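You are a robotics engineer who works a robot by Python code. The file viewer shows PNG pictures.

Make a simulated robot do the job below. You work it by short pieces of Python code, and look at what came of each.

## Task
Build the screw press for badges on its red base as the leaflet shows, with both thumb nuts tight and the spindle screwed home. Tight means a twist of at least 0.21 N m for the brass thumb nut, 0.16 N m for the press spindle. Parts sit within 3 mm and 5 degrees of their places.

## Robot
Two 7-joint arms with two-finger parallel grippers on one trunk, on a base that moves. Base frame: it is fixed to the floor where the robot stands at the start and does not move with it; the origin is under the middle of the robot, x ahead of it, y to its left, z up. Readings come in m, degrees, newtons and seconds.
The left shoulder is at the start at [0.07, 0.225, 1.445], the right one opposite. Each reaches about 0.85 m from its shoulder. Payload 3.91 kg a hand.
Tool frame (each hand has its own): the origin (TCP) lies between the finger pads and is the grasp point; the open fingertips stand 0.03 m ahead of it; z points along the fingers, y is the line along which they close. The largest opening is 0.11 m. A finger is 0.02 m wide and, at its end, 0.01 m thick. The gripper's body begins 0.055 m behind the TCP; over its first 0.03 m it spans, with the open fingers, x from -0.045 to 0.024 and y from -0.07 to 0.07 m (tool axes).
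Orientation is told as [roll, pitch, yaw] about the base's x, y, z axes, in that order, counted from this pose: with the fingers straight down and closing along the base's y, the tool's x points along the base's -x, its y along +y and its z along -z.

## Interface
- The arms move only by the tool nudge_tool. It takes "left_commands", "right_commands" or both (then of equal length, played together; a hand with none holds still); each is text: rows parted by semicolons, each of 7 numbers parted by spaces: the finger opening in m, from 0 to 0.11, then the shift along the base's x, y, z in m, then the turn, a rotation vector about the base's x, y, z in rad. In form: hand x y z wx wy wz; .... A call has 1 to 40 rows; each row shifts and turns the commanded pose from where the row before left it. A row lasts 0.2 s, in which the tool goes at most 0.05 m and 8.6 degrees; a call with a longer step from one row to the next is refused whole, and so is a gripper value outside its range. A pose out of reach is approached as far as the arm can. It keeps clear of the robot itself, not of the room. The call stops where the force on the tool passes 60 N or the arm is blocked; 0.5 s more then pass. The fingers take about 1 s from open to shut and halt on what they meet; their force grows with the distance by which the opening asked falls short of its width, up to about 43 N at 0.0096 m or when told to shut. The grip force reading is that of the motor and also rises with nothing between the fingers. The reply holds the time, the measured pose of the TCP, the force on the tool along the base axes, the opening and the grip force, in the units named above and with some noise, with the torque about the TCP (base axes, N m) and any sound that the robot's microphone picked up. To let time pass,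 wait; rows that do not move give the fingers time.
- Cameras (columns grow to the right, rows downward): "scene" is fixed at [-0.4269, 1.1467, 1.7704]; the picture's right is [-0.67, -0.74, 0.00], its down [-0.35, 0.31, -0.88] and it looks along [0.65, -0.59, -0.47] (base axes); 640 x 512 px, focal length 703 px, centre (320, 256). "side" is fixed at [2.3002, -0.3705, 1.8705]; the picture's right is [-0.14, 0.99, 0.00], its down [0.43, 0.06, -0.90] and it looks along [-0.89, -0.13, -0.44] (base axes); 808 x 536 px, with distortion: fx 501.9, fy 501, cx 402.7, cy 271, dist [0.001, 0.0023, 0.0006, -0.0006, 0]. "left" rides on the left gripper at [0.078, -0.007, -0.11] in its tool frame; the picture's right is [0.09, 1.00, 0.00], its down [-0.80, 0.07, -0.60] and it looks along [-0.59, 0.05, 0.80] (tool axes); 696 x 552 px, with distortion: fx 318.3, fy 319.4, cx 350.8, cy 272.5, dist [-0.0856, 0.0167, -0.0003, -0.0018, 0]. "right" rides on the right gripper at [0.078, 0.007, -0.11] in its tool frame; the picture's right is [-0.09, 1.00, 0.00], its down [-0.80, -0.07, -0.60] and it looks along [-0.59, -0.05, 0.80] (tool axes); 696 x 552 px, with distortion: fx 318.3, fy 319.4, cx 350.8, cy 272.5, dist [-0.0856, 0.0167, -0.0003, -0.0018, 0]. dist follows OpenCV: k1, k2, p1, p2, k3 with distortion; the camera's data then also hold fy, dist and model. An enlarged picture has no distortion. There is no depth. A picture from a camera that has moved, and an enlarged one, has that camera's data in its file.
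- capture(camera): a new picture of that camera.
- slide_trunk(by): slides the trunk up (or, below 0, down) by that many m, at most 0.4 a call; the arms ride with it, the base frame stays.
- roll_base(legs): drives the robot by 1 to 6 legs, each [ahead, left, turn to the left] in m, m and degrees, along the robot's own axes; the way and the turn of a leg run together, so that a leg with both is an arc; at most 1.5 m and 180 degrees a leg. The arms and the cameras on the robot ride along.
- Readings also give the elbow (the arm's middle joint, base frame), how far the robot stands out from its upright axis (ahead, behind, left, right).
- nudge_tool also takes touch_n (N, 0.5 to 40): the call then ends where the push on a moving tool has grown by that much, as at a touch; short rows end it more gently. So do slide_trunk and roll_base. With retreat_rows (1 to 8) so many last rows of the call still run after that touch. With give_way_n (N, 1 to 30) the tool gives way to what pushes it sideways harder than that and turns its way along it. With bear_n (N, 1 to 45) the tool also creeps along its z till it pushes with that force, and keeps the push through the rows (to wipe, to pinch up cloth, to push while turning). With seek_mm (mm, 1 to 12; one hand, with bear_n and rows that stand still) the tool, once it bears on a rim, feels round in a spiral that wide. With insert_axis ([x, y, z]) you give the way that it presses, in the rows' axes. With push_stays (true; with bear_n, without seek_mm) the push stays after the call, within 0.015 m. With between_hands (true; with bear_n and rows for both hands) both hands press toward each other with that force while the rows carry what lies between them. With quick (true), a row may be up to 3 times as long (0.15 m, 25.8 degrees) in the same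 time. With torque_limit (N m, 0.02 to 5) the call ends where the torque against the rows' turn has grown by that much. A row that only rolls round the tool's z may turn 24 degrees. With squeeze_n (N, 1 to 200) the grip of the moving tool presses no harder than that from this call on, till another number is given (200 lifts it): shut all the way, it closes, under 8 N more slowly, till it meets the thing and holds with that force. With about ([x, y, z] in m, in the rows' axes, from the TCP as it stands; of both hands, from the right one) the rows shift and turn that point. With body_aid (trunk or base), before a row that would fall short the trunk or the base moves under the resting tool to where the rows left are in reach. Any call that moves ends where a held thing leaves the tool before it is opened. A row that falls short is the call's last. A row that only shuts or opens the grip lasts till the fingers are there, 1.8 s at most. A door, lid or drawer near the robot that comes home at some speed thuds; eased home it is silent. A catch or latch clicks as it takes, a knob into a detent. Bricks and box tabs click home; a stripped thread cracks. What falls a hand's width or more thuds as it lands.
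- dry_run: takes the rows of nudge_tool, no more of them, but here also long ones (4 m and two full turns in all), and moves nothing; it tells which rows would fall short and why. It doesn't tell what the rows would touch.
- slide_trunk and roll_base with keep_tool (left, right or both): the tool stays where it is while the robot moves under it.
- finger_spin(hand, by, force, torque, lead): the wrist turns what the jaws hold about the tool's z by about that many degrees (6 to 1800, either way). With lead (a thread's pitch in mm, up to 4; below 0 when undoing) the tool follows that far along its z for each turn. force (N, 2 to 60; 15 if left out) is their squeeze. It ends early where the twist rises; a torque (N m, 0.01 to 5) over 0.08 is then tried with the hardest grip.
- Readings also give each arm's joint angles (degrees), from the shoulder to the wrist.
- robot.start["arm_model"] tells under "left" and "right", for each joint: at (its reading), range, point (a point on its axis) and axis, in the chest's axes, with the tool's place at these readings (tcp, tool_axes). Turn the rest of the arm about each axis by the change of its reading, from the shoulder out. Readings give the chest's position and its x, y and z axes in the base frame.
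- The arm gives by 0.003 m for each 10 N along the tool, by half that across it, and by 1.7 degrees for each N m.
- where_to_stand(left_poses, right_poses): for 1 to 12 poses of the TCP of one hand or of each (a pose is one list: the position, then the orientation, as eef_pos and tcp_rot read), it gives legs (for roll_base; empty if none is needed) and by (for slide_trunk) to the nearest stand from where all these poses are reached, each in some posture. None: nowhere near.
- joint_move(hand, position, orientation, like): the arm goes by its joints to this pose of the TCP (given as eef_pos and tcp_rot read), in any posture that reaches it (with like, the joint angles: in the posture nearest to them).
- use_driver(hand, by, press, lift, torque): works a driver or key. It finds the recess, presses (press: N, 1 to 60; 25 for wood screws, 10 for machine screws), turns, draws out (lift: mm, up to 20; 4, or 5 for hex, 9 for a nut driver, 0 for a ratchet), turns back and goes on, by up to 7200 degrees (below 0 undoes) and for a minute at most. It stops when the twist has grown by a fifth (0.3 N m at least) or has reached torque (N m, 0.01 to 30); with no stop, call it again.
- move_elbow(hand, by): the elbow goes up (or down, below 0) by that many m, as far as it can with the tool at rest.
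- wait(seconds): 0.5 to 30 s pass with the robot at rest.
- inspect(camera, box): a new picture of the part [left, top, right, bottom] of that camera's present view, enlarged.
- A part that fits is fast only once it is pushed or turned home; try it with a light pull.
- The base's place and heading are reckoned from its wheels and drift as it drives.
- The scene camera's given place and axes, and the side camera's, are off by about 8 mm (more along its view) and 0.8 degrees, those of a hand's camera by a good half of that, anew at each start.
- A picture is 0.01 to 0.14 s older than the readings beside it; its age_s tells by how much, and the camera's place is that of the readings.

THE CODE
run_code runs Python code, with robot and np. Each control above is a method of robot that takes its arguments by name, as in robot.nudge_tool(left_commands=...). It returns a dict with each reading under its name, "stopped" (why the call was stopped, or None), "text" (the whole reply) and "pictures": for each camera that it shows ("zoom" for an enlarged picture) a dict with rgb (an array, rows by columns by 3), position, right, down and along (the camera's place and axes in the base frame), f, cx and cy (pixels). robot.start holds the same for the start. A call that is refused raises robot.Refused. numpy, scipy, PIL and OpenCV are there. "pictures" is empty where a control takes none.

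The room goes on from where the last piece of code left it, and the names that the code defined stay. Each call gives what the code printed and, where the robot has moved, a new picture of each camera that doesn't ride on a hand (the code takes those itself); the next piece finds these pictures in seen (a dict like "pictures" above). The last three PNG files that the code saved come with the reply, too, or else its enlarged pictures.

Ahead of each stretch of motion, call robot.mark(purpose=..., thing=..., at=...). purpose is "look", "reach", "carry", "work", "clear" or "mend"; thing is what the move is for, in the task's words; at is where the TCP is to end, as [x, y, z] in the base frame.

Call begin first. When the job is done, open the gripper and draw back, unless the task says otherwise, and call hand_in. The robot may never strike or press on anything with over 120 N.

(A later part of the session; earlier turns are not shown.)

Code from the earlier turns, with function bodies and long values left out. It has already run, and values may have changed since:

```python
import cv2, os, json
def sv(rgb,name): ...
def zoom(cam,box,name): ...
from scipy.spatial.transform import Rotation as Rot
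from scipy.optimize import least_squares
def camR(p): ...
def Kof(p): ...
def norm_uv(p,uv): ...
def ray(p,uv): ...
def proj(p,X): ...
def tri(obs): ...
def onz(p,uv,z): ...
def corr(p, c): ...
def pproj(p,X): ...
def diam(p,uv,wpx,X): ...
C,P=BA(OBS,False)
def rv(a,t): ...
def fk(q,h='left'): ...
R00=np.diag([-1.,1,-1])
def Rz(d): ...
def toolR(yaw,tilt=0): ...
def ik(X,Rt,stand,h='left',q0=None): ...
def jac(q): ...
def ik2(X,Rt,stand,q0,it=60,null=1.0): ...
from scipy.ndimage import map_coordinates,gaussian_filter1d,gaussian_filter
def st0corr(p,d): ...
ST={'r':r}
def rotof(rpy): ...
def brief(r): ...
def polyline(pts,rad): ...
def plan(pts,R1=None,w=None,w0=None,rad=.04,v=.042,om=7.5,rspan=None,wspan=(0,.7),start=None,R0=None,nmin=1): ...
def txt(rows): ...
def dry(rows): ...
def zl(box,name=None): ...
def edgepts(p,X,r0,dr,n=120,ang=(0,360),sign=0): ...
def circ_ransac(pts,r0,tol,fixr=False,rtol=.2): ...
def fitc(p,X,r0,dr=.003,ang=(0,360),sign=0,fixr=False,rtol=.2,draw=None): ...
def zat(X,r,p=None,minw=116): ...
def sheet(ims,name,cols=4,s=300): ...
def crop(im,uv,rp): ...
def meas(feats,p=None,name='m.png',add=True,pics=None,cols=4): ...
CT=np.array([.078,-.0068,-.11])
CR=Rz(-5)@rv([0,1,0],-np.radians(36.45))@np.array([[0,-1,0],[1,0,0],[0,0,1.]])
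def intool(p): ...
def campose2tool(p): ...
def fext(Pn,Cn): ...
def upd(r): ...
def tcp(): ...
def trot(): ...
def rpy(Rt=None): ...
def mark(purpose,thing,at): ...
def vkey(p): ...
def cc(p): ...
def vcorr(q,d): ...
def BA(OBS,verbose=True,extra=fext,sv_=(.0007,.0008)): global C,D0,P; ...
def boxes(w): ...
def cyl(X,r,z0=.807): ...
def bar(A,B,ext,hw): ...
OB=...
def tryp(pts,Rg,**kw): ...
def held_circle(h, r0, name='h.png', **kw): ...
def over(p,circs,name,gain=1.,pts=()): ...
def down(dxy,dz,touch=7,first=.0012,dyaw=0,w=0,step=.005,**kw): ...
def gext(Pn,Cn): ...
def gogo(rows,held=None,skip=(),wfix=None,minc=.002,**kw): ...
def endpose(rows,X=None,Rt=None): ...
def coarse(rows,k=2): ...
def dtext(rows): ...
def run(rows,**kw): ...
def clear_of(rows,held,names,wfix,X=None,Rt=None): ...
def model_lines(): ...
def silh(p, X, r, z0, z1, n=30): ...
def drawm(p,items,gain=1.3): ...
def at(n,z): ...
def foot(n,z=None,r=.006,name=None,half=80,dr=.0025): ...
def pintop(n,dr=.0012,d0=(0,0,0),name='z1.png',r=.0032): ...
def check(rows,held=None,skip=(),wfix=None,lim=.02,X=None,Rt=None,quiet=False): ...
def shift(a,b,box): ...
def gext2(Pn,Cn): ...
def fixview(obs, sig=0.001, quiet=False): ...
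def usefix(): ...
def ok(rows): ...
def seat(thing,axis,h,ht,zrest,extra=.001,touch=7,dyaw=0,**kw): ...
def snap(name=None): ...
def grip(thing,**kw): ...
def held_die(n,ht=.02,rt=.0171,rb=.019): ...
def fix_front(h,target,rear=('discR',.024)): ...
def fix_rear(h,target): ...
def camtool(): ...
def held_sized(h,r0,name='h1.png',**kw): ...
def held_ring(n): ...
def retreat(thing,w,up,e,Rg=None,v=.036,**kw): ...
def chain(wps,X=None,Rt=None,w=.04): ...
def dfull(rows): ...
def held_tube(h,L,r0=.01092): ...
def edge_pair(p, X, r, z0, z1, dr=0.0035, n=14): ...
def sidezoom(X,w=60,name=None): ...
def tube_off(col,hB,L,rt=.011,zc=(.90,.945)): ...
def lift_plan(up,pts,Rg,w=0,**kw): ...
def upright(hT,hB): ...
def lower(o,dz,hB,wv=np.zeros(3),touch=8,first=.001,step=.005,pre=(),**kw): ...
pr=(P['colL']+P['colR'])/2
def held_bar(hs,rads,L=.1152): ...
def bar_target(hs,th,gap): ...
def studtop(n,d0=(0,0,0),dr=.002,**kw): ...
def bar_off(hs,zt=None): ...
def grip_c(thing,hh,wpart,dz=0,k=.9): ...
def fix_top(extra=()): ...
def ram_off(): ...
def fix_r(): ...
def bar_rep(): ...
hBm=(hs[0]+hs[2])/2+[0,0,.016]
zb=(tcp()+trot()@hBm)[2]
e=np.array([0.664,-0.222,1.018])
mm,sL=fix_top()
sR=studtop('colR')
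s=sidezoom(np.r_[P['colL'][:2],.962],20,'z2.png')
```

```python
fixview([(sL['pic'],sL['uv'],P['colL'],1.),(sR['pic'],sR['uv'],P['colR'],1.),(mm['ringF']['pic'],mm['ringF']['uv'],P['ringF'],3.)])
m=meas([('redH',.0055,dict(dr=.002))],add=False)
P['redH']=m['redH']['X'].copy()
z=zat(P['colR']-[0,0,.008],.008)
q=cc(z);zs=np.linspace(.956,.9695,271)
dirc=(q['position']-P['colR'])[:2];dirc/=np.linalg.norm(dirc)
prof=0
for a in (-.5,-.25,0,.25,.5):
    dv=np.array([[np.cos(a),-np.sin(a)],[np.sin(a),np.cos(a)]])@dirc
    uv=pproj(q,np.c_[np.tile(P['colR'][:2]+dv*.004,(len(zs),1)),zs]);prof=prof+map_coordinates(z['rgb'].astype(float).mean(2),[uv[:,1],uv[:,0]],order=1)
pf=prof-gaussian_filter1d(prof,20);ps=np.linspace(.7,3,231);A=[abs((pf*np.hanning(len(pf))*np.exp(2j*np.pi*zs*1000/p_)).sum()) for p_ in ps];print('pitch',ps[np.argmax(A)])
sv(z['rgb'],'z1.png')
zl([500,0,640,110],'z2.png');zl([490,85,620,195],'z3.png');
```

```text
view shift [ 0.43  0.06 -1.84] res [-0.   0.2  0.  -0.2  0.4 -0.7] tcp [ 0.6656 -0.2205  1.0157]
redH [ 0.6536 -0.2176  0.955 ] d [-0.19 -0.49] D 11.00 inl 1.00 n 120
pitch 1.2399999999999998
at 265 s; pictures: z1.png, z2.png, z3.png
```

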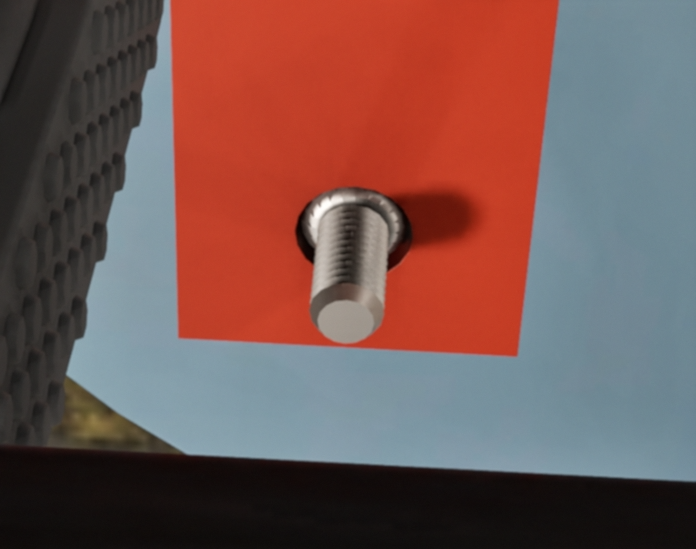

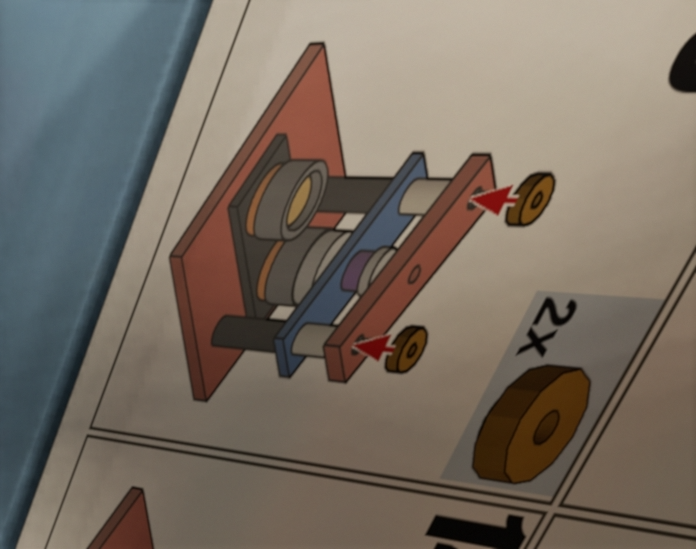

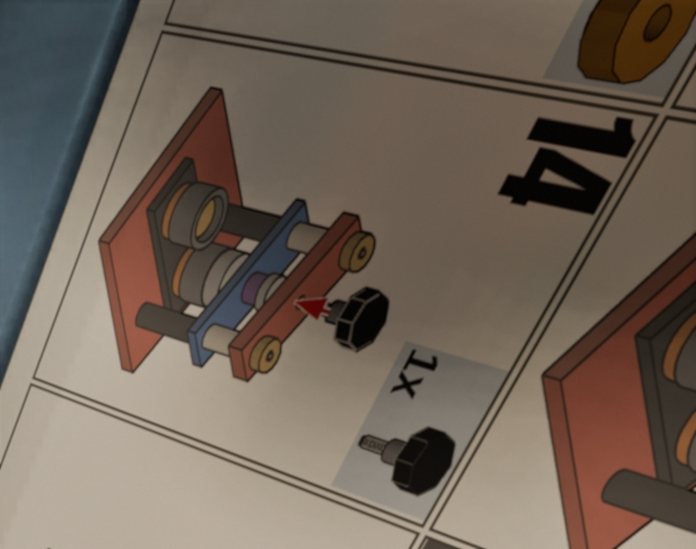

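```python
Rg=toolR(-100)
tg=P['nut2']+[0,0,.0315+.016]
rows=plan([[0.705,-0.11,1.01],[0.80,-0.005,0.955],tg+[-.008,0,.03],tg],Rg,w=.05,rad=.05)
mark('reach','brass thumb nut',tg)
r=gogo(rows)
sv(ST['pic']['rgb'],'l.png')
z=zat(P['nut2'],.024);sv(z['rgb'],'z1.png')
m=meas([('nut2',.00425),('nut1',.00425)],add=False)
```

```text
12 rows; near: colL/tip 9mm@2, nut2/tip 18mm@11
every row is in reach
t 269.0 pos [0.8902, 0.004, 0.8694] rot [-0.4, -0.1, -99.7] F [-0.6, -0.1, 0.7] T [-0.02, 0.01, 0.02] w 0.0503 gf 0.1 q [78.9, 34.6, -126.1, 40.4, -52.7, 24.1, 55.7] chest z 1.3394 stop None
  >> left joints allow a turn about the tool's z of: [240.0, -150.0]
   cam tcp [0.8919 0.0046 0.8692] [ -0.3   -0.18 -99.68] err mm [-0.2 -0.7  0.2] read-cam [-1.7 -0.6  0.2]
nut2 [0.8923 0.0047 0.8215] d [ 0.26 -0.67] D 8.64 inl 0.93 n 120
nut1 [0.8618 0.095  0.821 ] d [-0.17 -0.48] D 8.67 inl 1.00 n 96
at 269 s; pictures: scene, side, l.png, z1.png, m.png
```

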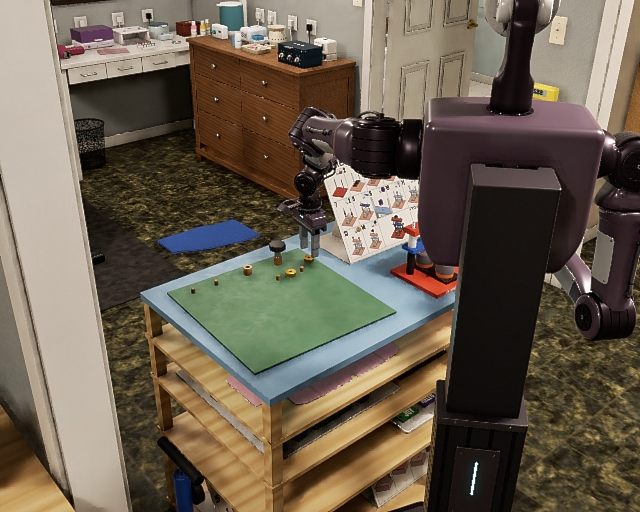

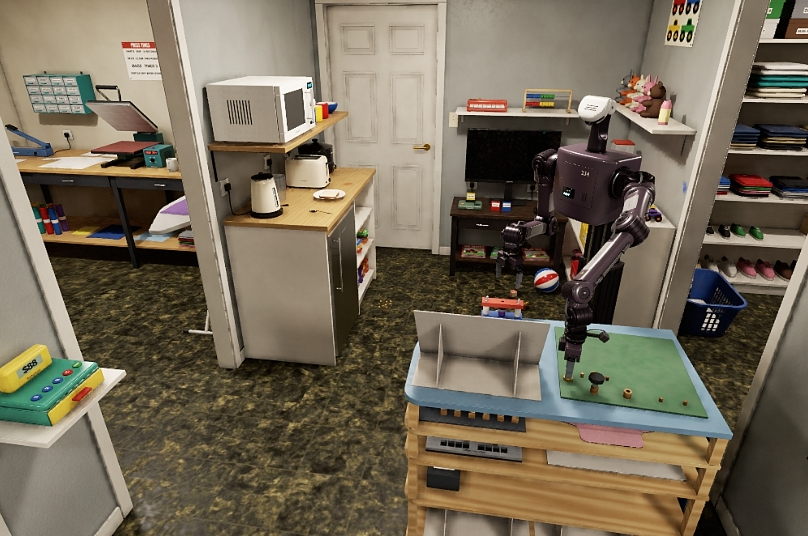

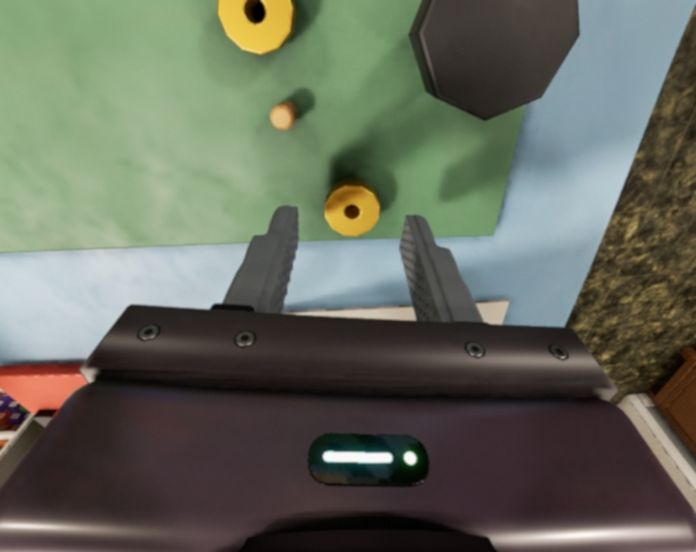

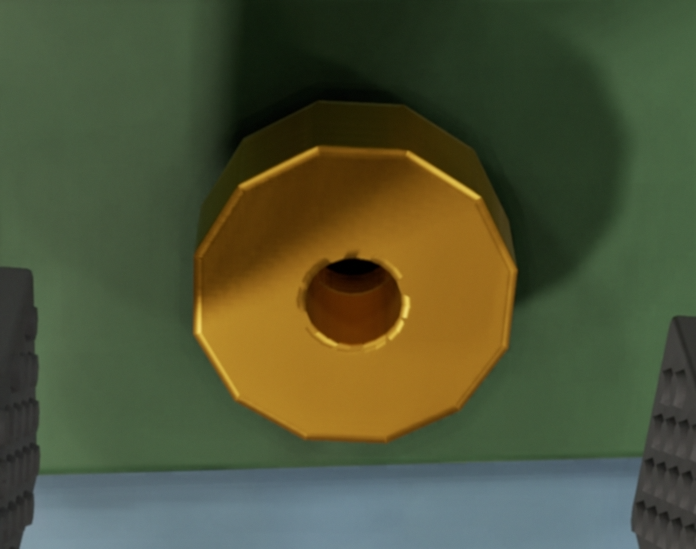

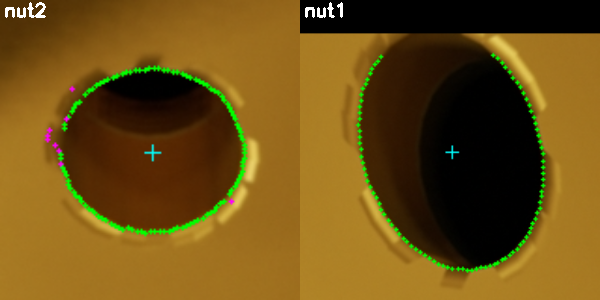

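```python
def fitpoly(p,X,a0,N,dr=.002,ang=(0,360),draw=None,ph0=None,fixa=False):
    X=np.array(X,float);pts,ws=edgepts(p,X,a0*1.015,dr,ang=ang,sign=0);Y=pts-X[:2];st=2*np.pi/N
    def res(v):
        D_=Y-v[:2];th=np.arctan2(D_[:,1],D_[:,0]);k=(th-v[3]+st/2)%st-st/2
        return (np.hypot(*D_.T)*np.cos(k)-(a0 if fixa else v[2]))*1000
    best=None
    for ph in (np.linspace(0,st,6,endpoint=False) if ph0 is None else [ph0]):
        s_=least_squares(res,[0,0,a0,ph],x_scale=[.001,.001,.001,.1],loss='cauchy',f_scale=.08)
        if best is None or s_.cost<best.cost: best=s_
    v=best.x;Xc=np.r_[X[:2]+v[:2],X[2]];inl=np.abs(best.fun)<.15;q=cc(p);a_=a0 if fixa else v[2]
    if draw is not None:
        for u,k in zip(pproj(q,np.c_[pts,np.full(len(pts),X[2])]),inl): cv2.circle(draw,(int(round(u[0])),int(round(u[1]))),1,(0,255,0) if k else (255,0,255),-1)
        th=v[3]+st/2+st*np.arange(N)
        for u in pproj(q,Xc+a_/np.cos(st/2)*np.c_[np.cos(th),np.sin(th),0*th]): cv2.drawMarker(draw,(int(round(u[0])),int(round(u[1]))),(0,255,255),0,8)
    return dict(X=Xc,a=a_,ph=np.degrees(v[3])%(360/N),inl=inl.mean())
im=z['rgb'].copy();o=fitpoly(z,m['nut2']['X'],.015,12,draw=im);print(o)
th=np.radians(o['ph']+15+30*np.arange(12));q=cc(z)
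for dz_,col in ((.008,(255,0,0)),(.010,(0,0,255)),(.015,(255,255,255))):
    for u in pproj(q,o['X']-[0,0,dz_]+o['a']/np.cos(np.radians(15))*np.c_[np.cos(th),np.sin(th),0*th])[1:5]: cv2.circle(im,(int(u[0]),int(u[1])),2,col,-1)
sv(im,'z1.png')
s=sidezoom(P['nut1'],50,'z2.png')
zoom('scene',[262,230,332,286],'z3.png');
```

```text
{'X': array([0.8924, 0.0049, 0.8215]), 'a': np.float64(0.014319445365169672), 'ph': np.float64(22.154643186321852), 'inl': np.float64(0.825)}
at 269 s; pictures: z1.png, z2.png, z3.png
```

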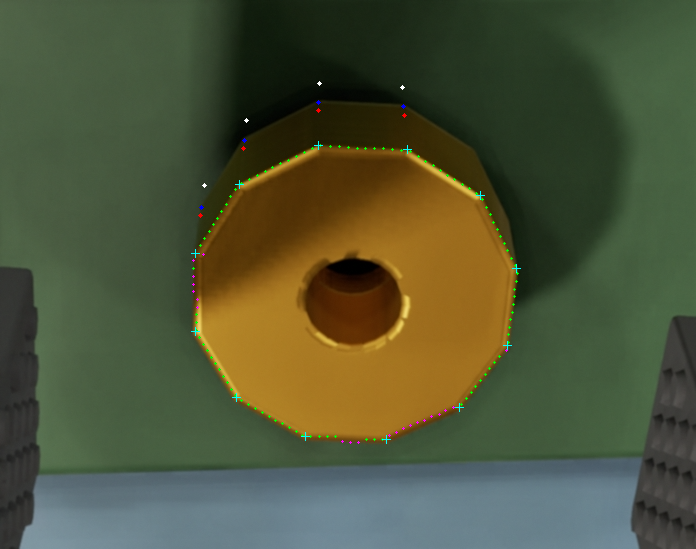

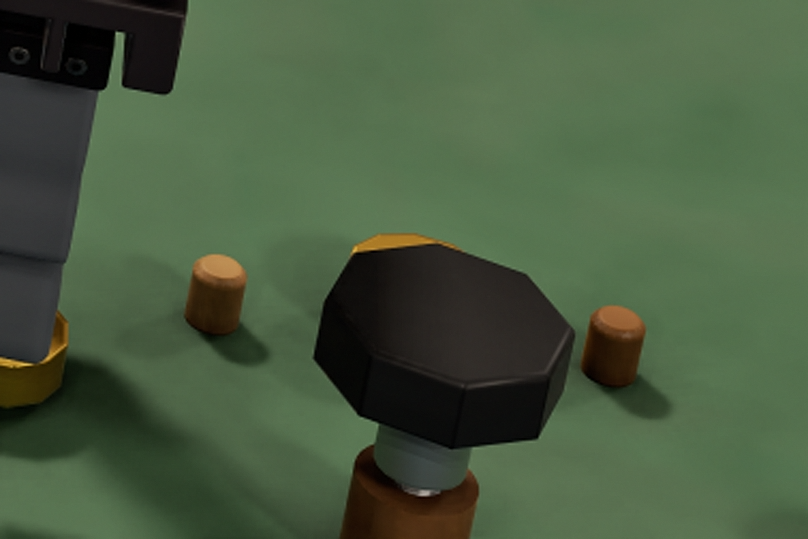

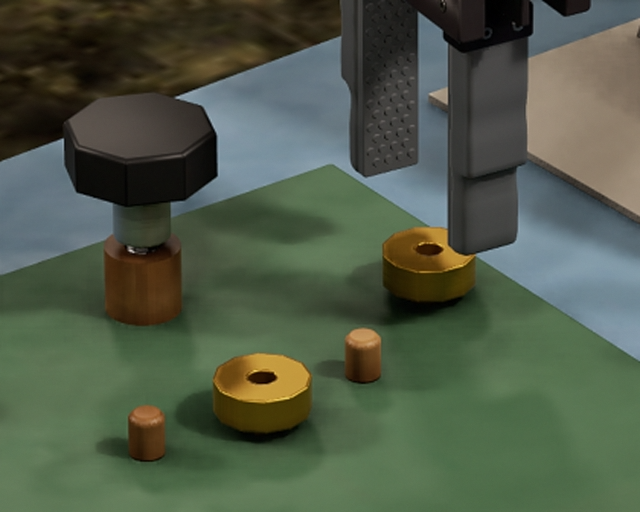

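```python
Xn=o['X'].copy();AN=.01432
yawn=o['ph']-120
tg=np.r_[Xn[:2],.8425]
mark('reach','brass thumb nut',tg)
d=tg-tcp();wv=Rot.from_matrix(toolR(yawn)@trot().T).as_rotvec();print(d,np.degrees(wv))
rows=[[.042,d[0],d[1],d[2]*.35,*wv],[.042,0,0,d[2]*.45,0,0,0],[.042,0,0,d[2]*.2,0,0,0]]
r=run(rows)
def held_poly(h,a0,N,name='h.png',size=True,**kw):
    p=ST['pic'];Xw=tcp()+trot()@h;z=zat(Xw,a0*1.3+.004,p);im=z['rgb'].copy()
    q=dict(z);q['position']=R00@CT;q['right'],q['down'],q['along']=(R00@CR).T
    o=fitpoly(q,R00@h,a0,N,draw=im,**kw);sv(im,name);o['h']=R00@o['X'];st=360/N;o['dyaw']=(o['ph']-90+st/2)%st-st/2
    c=camtool();o['hs']=c+(o['h']-c)*a0/o['a']
    print('in tool',np.round(o['h']*1000,2),'AF %.2f inl %.2f dyaw %.1f'%(o['a']*2000,o['inl'],o['dyaw']),'by size',np.round(o['hs']*1000,2));return o
hh=trot().T@(Xn-tcp());on=held_poly(hh,AN,12)
```

```text
[ 0.0005  0.0002 -0.0267] [ 0.1357 -0.3257  1.8306]
t 269.9 pos [0.89, 0.0045, 0.8424] rot [0.0, 0.1, -98.1] F [-0.2, -0.4, 0.3] T [-0.01, 0.0, 0.0] w 0.0422 gf 0.0 q [74.2, 31.1, -126.1, 33.6, -50.5, 25.7, 56.8] chest z 1.3394 stop None
  >> left joints allow a turn about the tool's z of: [240.0, -140.0]
   cam tcp [0.8914 0.0039 0.8433] [  0.04   0.03 -98.15] err mm [-0.9 -1.   0.8] read-cam [-1.4  0.6 -0.9]
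in tool [ 0.53  0.45 21.79] AF 28.85 inl 0.68 dyaw 0.3 by size [ 1.07  0.4  20.85]
at 270 s; pictures: scene, side, h.png
```

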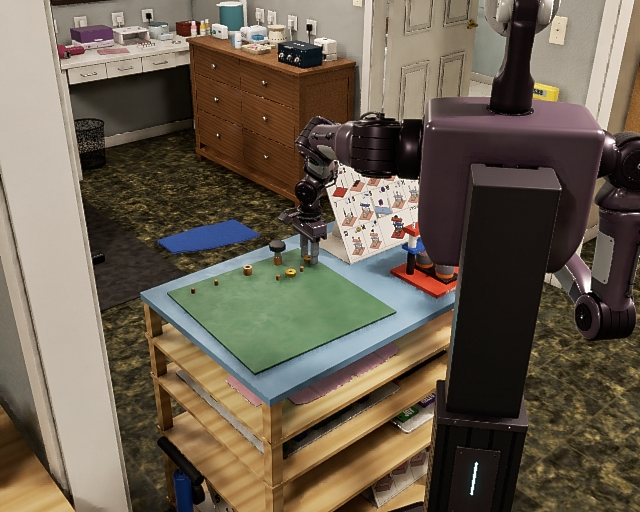

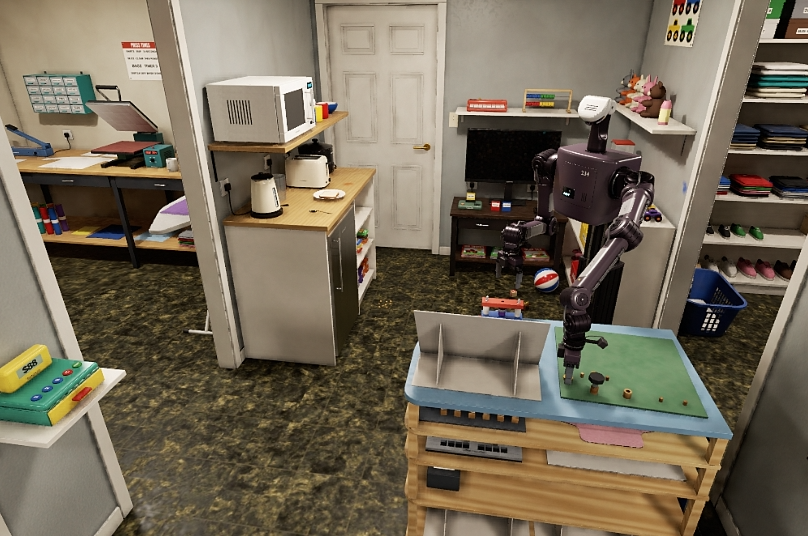

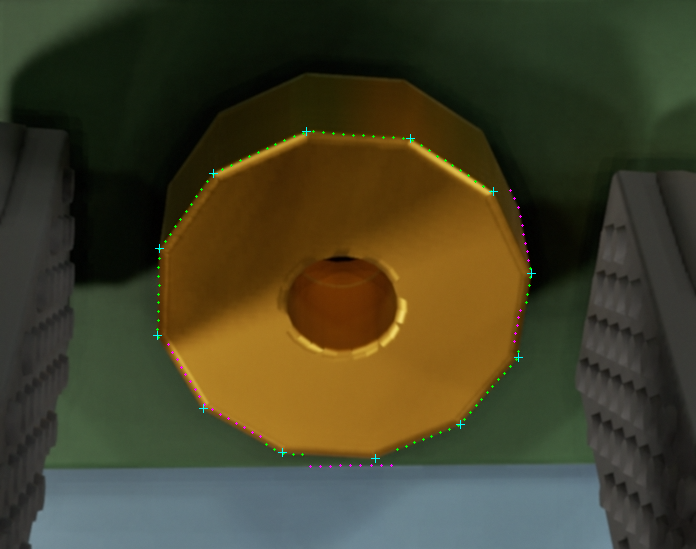

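```python
sh=trot()@np.array([.0006,.0004,.0007]);mark('reach','brass thumb nut',tcp()+sh)
r=run([[.036,*sh,0,0,0],[0,0,0,0,0,0,0]])
on=held_poly(np.array([0,0,.0205]),AN,12,dr=.0015)
oh=held_circle(on['h'],.0043,dr=.001,name='h1.png')
```

```text
t 271.3 pos [0.8937, 0.0054, 0.843] rot [-0.1, 0.1, -98.1] F [-0.2, -0.3, -0.2] T [-0.04, 0.0, -0.01] w 0.0285 gf 42.6 q [73.8, 30.4, -126.5, 32.1, -50.4, 26.8, 56.6] chest z 1.3394 stop None
  >> left joints allow a turn about the tool's z of: [240.0, -140.0]
   cam tcp [0.8917 0.0044 0.8422] [ -0.16   0.12 -98.15] err mm [-0.2 -0.  -0.3] read-cam [2.  1.  0.8]
in tool [-0.36 -0.05 20.5 ] AF 28.97 inl 0.58 dyaw -0.2 by size [ 0.5  -0.13 19.04]
in tool [-0.33 -0.08 20.5 ] D 8.62 inl 0.94
at 271 s; pictures: scene, side, h.png, h1.png
```

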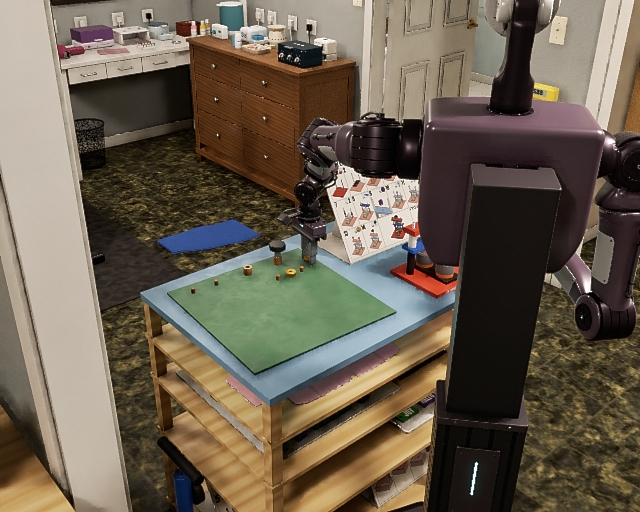

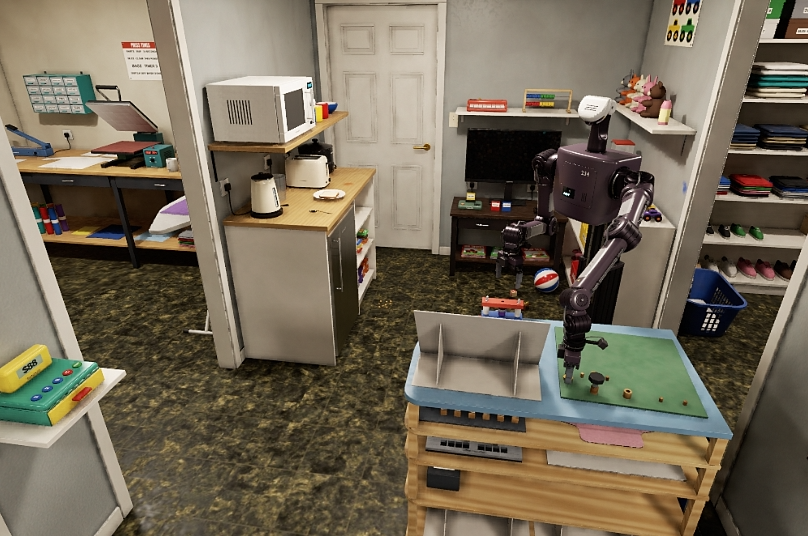

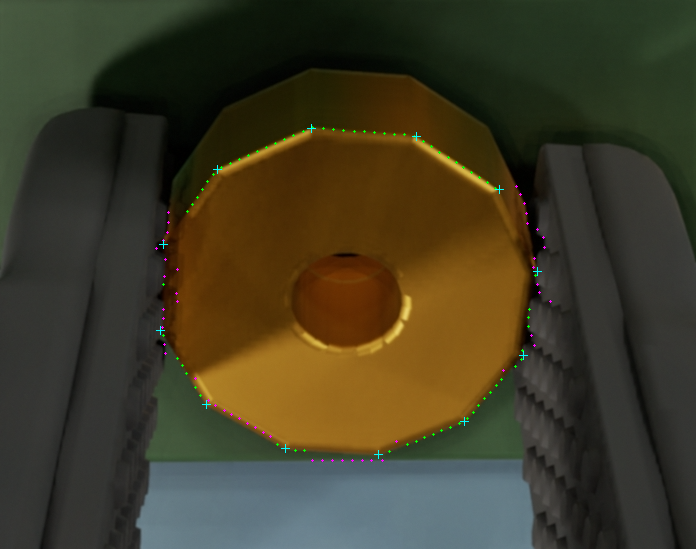

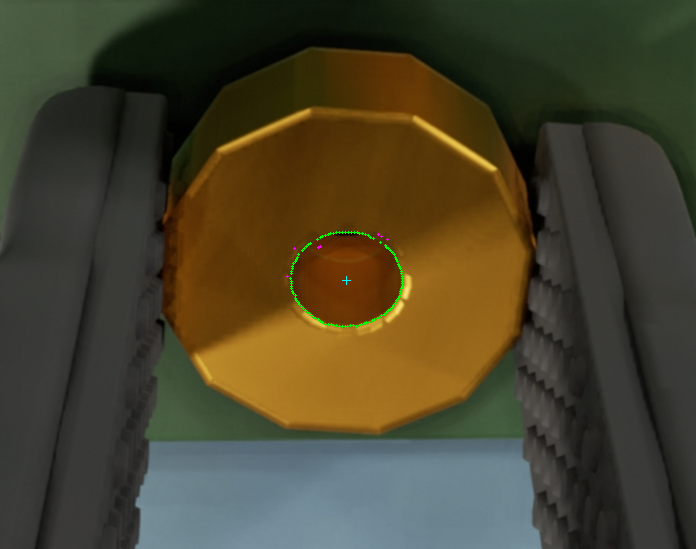

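```python
OB.pop('nut2',None)
hN=np.array([-.00035,-.00006,.0205]);LN=.0155;hB=hN+[0,0,LN]
Rg=toolR(-98)
tgt=P['colR']+[0,0,.0035]-Rg@hB
X=tcp()
rows=lift_plan(.016,[X+[0,0,.04],[0.76,-0.04,0.975],[0.695,-0.19,1.025],tgt+[.008,.012,.008],tgt],Rg,rad=.04)
mark('carry','brass thumb nut',tgt)
r=gogo(rows,held=('cyl',hN,.015,LN),wfix=.03)
sv(ST['pic']['rgb'],'l.png')
on=held_poly(hN,.01449,12,dr=.0015)
m=meas([('ringF',.02588),('redH',.0055,dict(dr=.003))],add=False)
fixview([(m['ringF']['pic'],m['ringF']['uv'],P['ringF'],3.),(m['redH']['pic'],m['redH']['uv'],P['redH'],1.)])
print('bottom off stud',np.round((tcp()+trot()@hB-P['colR'])*1000,2))
s=sidezoom(np.r_[P['colR'][:2],.975],50,'z2.png')
```

```text
14 rows; near: colR/held 4mm@13, colR/tip 12mm@13, redP/held 19mm@13
every row is in reach
t 274.6 pos [0.6533, -0.2743, 1.0111] rot [0.2, 0.0, -98.1] F [-0.1, -0.5, -0.9] T [-0.01, 0.02, -0.03] w 0.0285 gf 43.0 q [91.7, -1.5, -117.0, 39.4, -73.3, 21.4, 84.0] chest z 1.3412 stop None
  >> left joints allow a turn about the tool's z of: [280.0, -100.0]
   cam tcp [ 0.6524 -0.2752  1.0119] [  0.13   0.09 -98.05] err mm [-1.2 -0.8  1.6] read-cam [ 0.9  0.9 -0.8]
in tool [-0.35 -0.07 20.5 ] AF 28.82 inl 0.72 dyaw 0.2 by size [-0.78 -0.03 21.23]
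ringF [ 0.5781 -0.2191  0.862 ] d [-2.11 -1.96] D 52.02 inl 0.96 n 120
redH [ 0.6523 -0.2194  0.955 ] d [-1.23 -1.82] D 11.14 inl 1.00 n 120
view shift [ 1.23  1.72 -0.78] res [ 1.2 -0.5 -0.1 -0. ] tcp [ 0.6536 -0.2735  1.0111]
bottom off stud [0.16 0.92 4.35]
at 275 s; pictures: scene, side, h.png, m.png, z2.png
```

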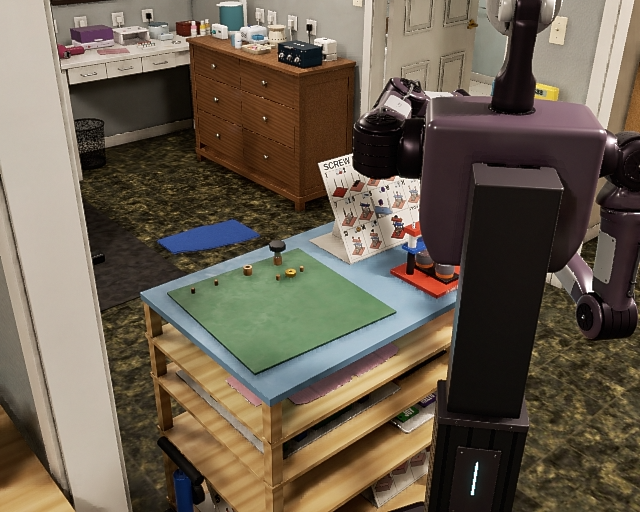

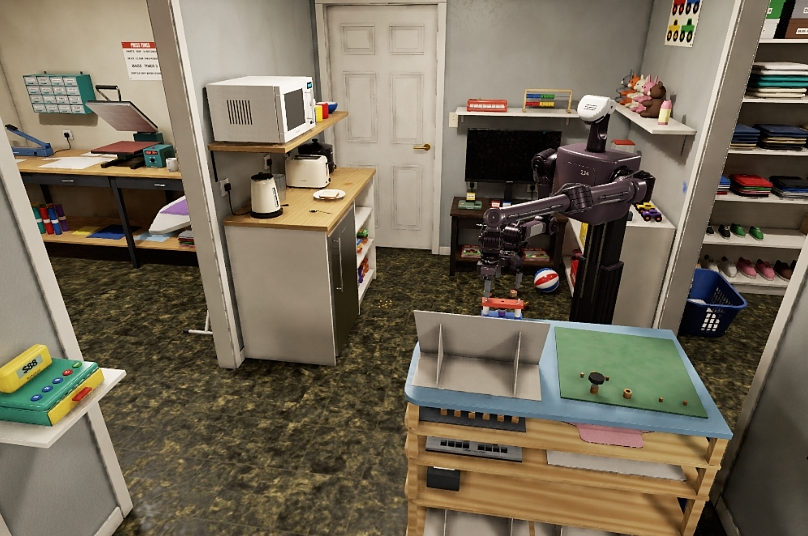

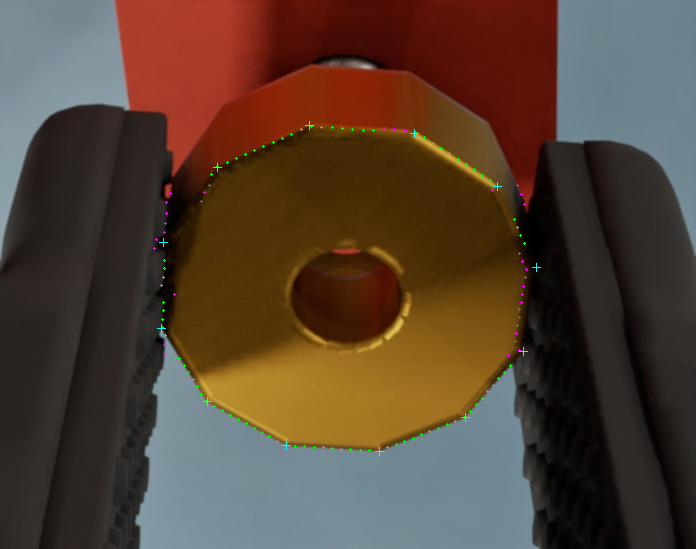

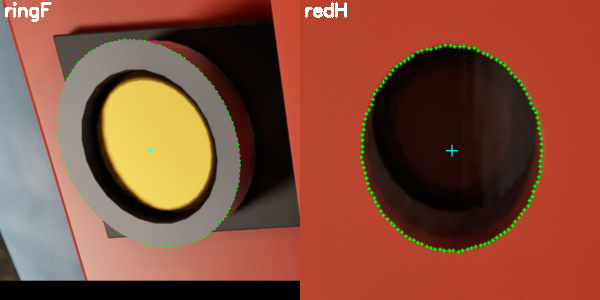

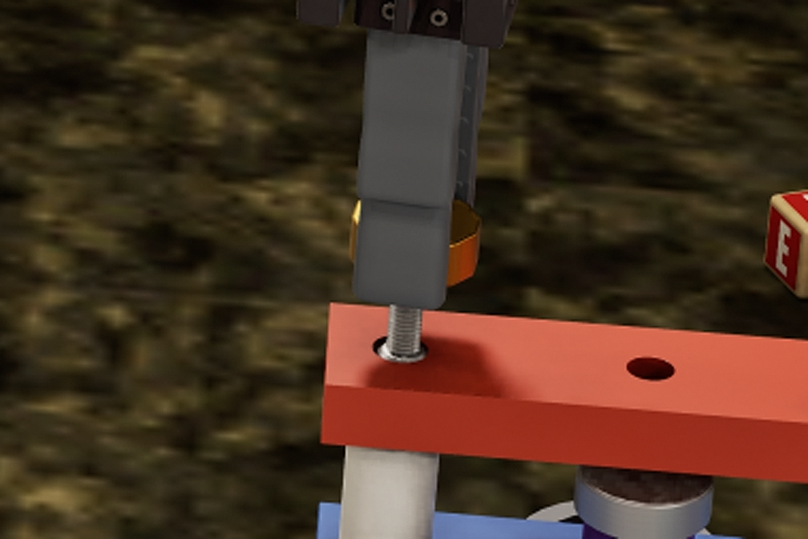

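```python
mark('carry','brass thumb nut',P['colR']-[0,0,.002]-trot()@hB)
r=run([[0,-.0001,-.0011,-.0015,0,0,0],[0,0,0,-.0015,0,0,0]],touch_n=4)
def nut_off(col):
    m=meas([('ringF',.02588),('redH',.0055,dict(dr=.003))],add=False)
    fixview([(m['ringF']['pic'],m['ringF']['uv'],P['ringF'],3.),(m['redH']['pic'],m['redH']['uv'],P['redH'],1.)])
    o=tcp()+trot()@hB-P[col];print('bottom off stud',np.round(o*1000,2))
    s=sidezoom(np.r_[P[col][:2],.975],50);Xn=tcp()+trot()@hN
    a,u,e1=edge_pair(s,P[col],.004,.957,.963,dr=.0015);b_,u2,e2=edge_pair(s,Xn,.0148,Xn[2]-.009,Xn[2]-.002,dr=.002)
    print('side: nut off stud %.2f'%(((Xn-P[col])@u+b_-a)*1000),np.round([a*1000,e1*1000,b_*1000,e2*1000],2))
    sv(drawm(s,[('c',Xn,.015),('c',P[col],.003)]),'z2.png');return o
o=nut_off('colR')
```

```text
t 276.0 pos [0.6534, -0.2741, 1.0082] rot [0.2, 0.0, -98.2] F [1.1, -0.8, 0.6] T [0.0, 0.03, -0.03] w 0.0285 gf 43.2 q [91.3, -1.4, -117.0, 39.4, -73.0, 21.1, 84.0] chest z 1.3412 stop None
  >> left joints allow a turn about the tool's z of: [280.0, -100.0]
   cam tcp [ 0.6532 -0.2747  1.0071] [  0.12   0.04 -98.09] err mm [-0.3 -0.1 -1. ] read-cam [0.2 0.6 1.1]
ringF [ 0.5783 -0.2193  0.862 ] d [-1.86 -2.17] D 51.81 inl 0.97 n 120
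redH [ 0.6523 -0.2196  0.955 ] d [-1.28 -2.02] D 11.07 inl 1.00 n 120
view shift [ 1.27  1.94 -0.57] res [ 0.7 -0.5 -0.  -0. ] tcp [ 0.6545 -0.2728  1.0065]
bottom off stud [ 1.02  1.61 -0.26]
side: nut off stud 1.65 [-0.12 -0.21 -0.1   0.06]
at 276 s; pictures: scene, side, m.png, z2.png
```

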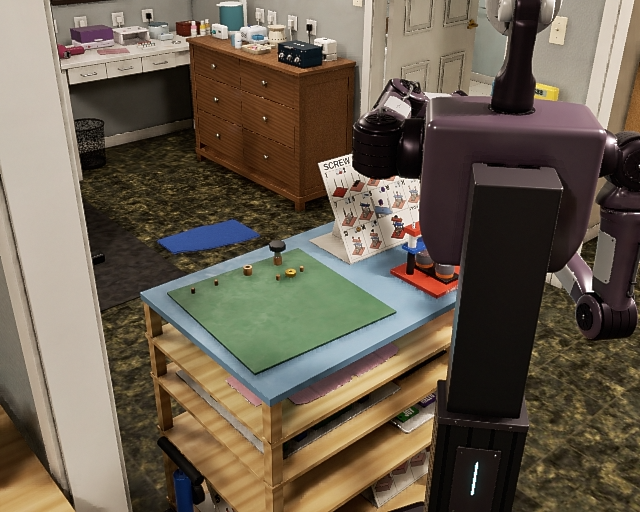

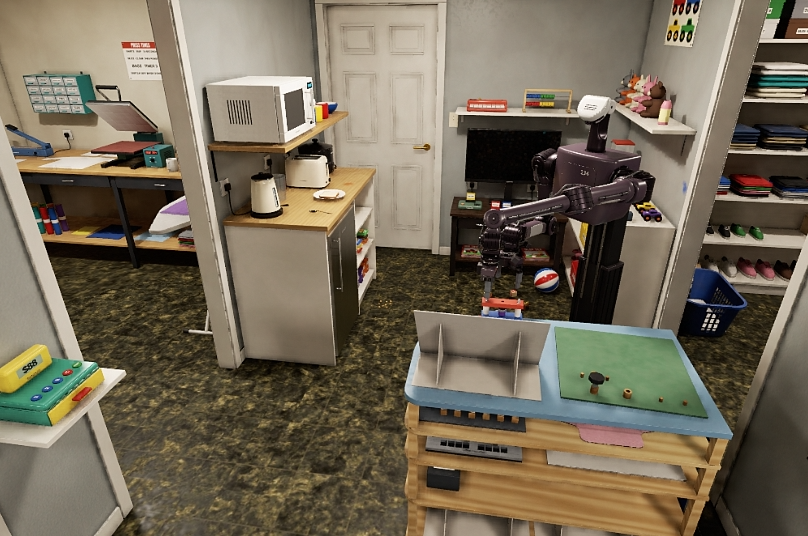

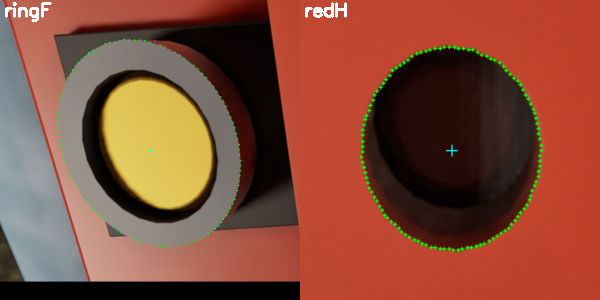

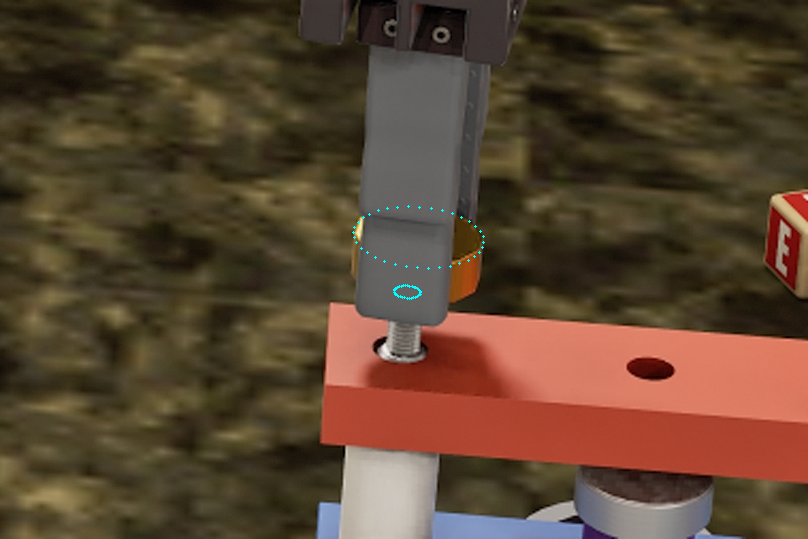

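```python
r=run([[0,-.0009,-.0015,0,0,0,0]])
o=nut_off('colR')
```

```text
t 276.6 pos [0.6538, -0.2754, 1.0078] rot [0.1, 0.1, -98.2] F [-0.3, 0.1, -0.2] T [-0.01, 0.02, -0.03] w 0.0285 gf 43.3 q [91.2, -2.3, -117.5, 37.9, -73.1, 21.8, 83.6] chest z 1.3412 stop None
  >> left joints allow a turn about the tool's z of: [280.0, -100.0]
   cam tcp [ 0.654  -0.2762  1.0078] [  0.14   0.09 -97.93] err mm [ 0.4 -2.   1.3] read-cam [-0.2  0.8  0. ]
ringF [ 0.5787 -0.219   0.862 ] d [-1.51 -1.87] D 51.83 inl 0.97 n 120
redH [ 0.6526 -0.2193  0.955 ] d [-0.94 -1.74] D 11.08 inl 1.00 n 120
view shift [ 0.93  1.67 -0.55] res [ 0.7 -0.4 -0.  -0. ] tcp [ 0.6549 -0.2746  1.0072]
bottom off stud [ 1.46 -0.15  0.48]
side: nut off stud -0.11 [-0.02 -0.13  0.02  0.07]
at 277 s; pictures: scene, side, m.png, z2.png
```

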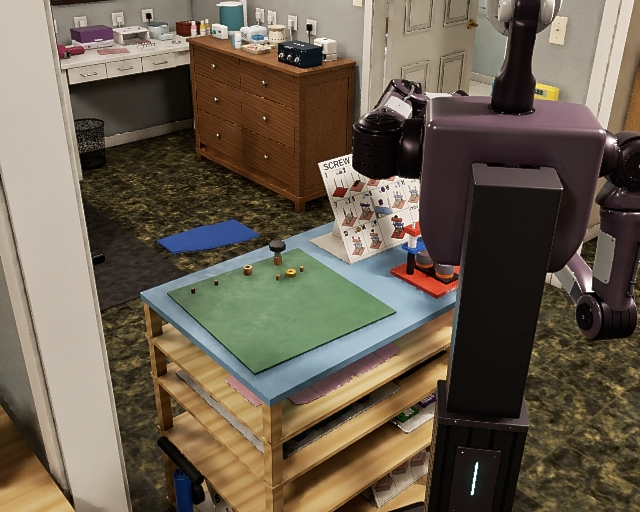

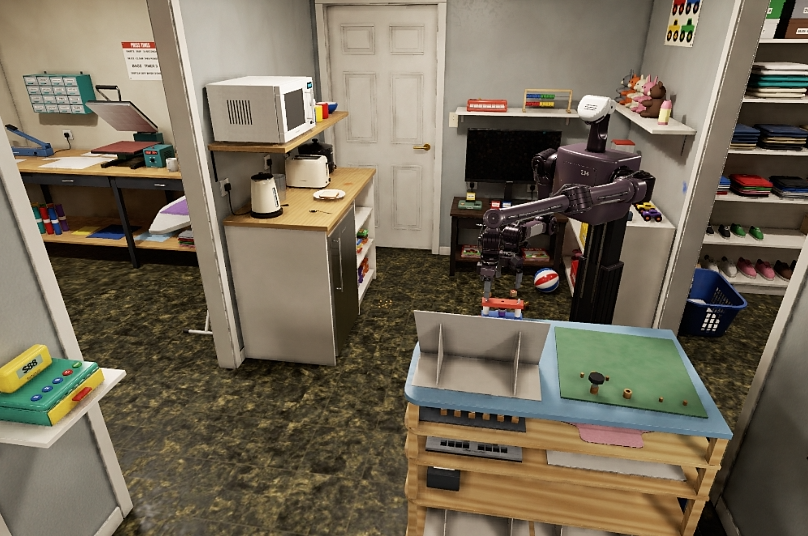

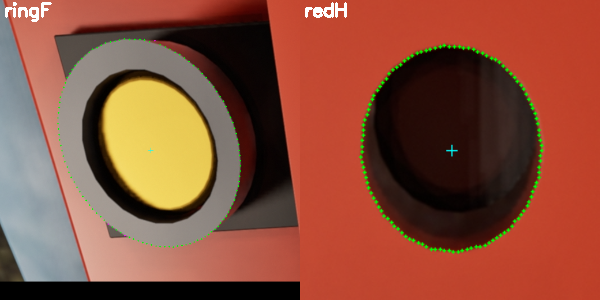

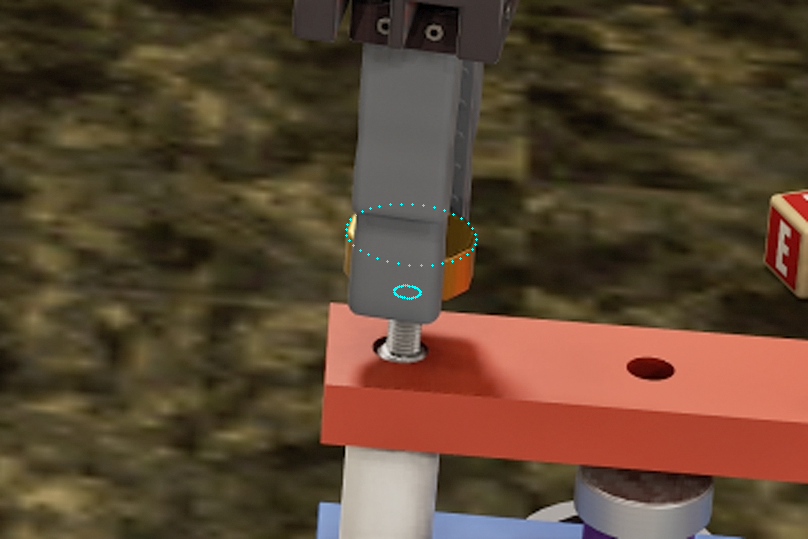

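```python
r=run([[0,-.0013,0,0,0,0,0]]+[[0,0,0,-.0012,0,0,0]]*6,touch_n=4)
o=nut_off('colR')
```

```text
t 278.5 pos [0.6509, -0.2751, 0.9992] rot [0.1, 0.1, -98.2] F [0.9, -0.4, -0.5] T [-0.03, -0.02, -0.03] w 0.0285 gf 43.1 q [90.3, -2.4, -117.5, 37.7, -72.6, 21.3, 83.7] chest z 1.3412 stop None
  >> left joints allow a turn about the tool's z of: [280.0, -100.0]
   cam tcp [ 0.652  -0.2769  1.0012] [  0.16   0.1  -98.12] err mm [-1.6 -2.4  1.1] read-cam [-1.1  1.8 -2. ]
ringF [ 0.5784 -0.2196  0.862 ] d [-1.76 -2.43] D 51.98 inl 0.97 n 120
redH [ 0.6525 -0.2201  0.955 ] d [-1.04 -2.55] D 11.13 inl 1.00 n 120
view shift [ 1.03  2.44 -0.79] res [ 1.   0.1 -0.1 -0.1] tcp [ 0.653  -0.2745  1.0004]
bottom off stud [-0.44 -0.06 -6.38]
side: nut off stud -1.17 [ 1.03  0.2  -0.05  0.05]
at 279 s; pictures: scene, side, m.png, z2.png
```

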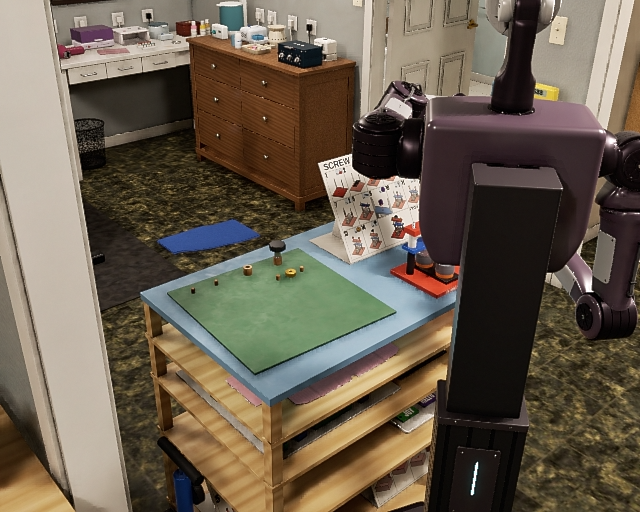

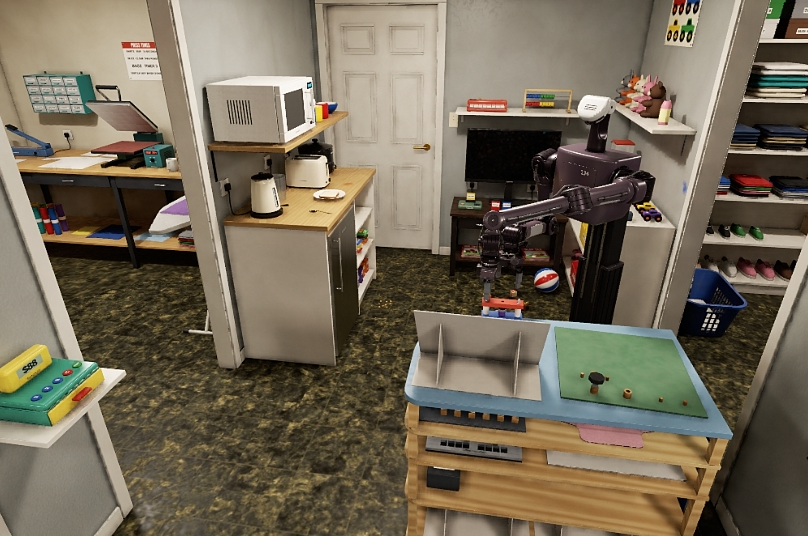

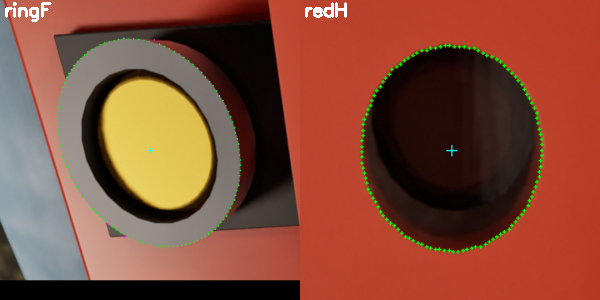

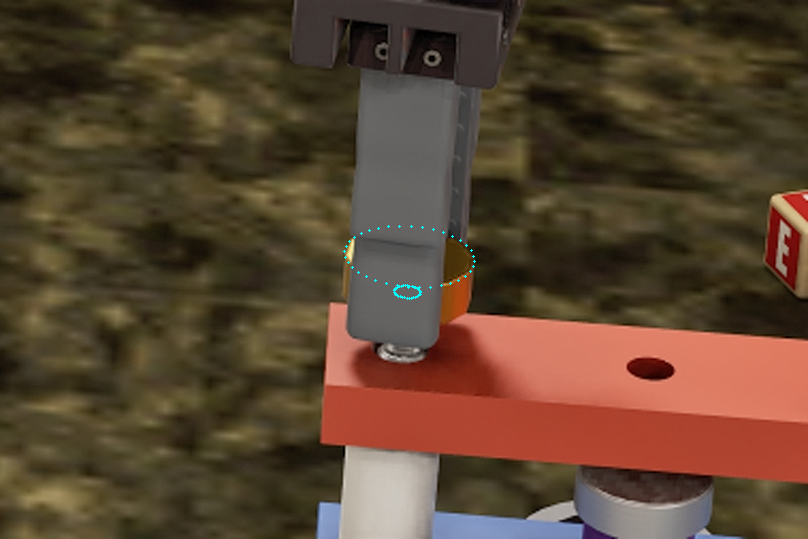

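```python
mark('carry','brass thumb nut',tcp()-[0,0,.005])
r=run([[0,.0002,0,-.0012,0,0,0]]+[[0,0,0,-.0012,0,0,0]]*7,touch_n=4)
o=nut_off('colR')
on=held_poly(hN,.01449,12,dr=.0015)
```

```text
t 280.1 pos [0.6515, -0.2736, 0.9958] rot [0.1, 0.1, -98.2] F [-0.9, 1.3, -2.8] T [-0.04, 0.02, 0.02] w 0.0285 gf 42.9 q [89.8, -2.5, -117.6, 37.2, -72.2, 21.2, 83.5] chest z 1.3412 stop stopped in row 6 (left hand): the force on the tool changed by as much as was asked; the commanded pose now lies on the row's line, as far along as the tool got
  >> left joints allow a turn about the tool's z of: [280.0, -100.0] | stopped in row 6 (left hand): the force on the tool changed by as much as was asked; the commanded pose now lies on the row's line, as far along as the tool got
   cam tcp [ 0.6524 -0.2758  0.9963] [  0.08   0.07 -98.09] err mm [-0.8 -1.3  5.5] read-cam [-0.9  2.2 -0.5]
ringF [ 0.5783 -0.2186  0.862 ] d [-1.87 -1.43] D 51.94 inl 0.97 n 120
redH [ 0.6525 -0.2191  0.955 ] d [-1.11 -1.49] D 11.12 inl 1.00 n 120
view shift [ 1.1   1.39 -0.77] res [ 1.  -0.  -0.1 -0.1] tcp [ 0.6535 -0.2744  0.9955]
bottom off stud [  0.04   0.05 -11.23]
side: nut off stud -0.42 [ 0.35  0.95 -0.1   0.05]
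in tool [-0.3  -0.07 20.5 ] AF 28.75 inl 0.62 dyaw 0.5 by size [-0.9  -0.01 21.53]
at 280 s; pictures: scene, side, m.png, z2.png, h.png
```

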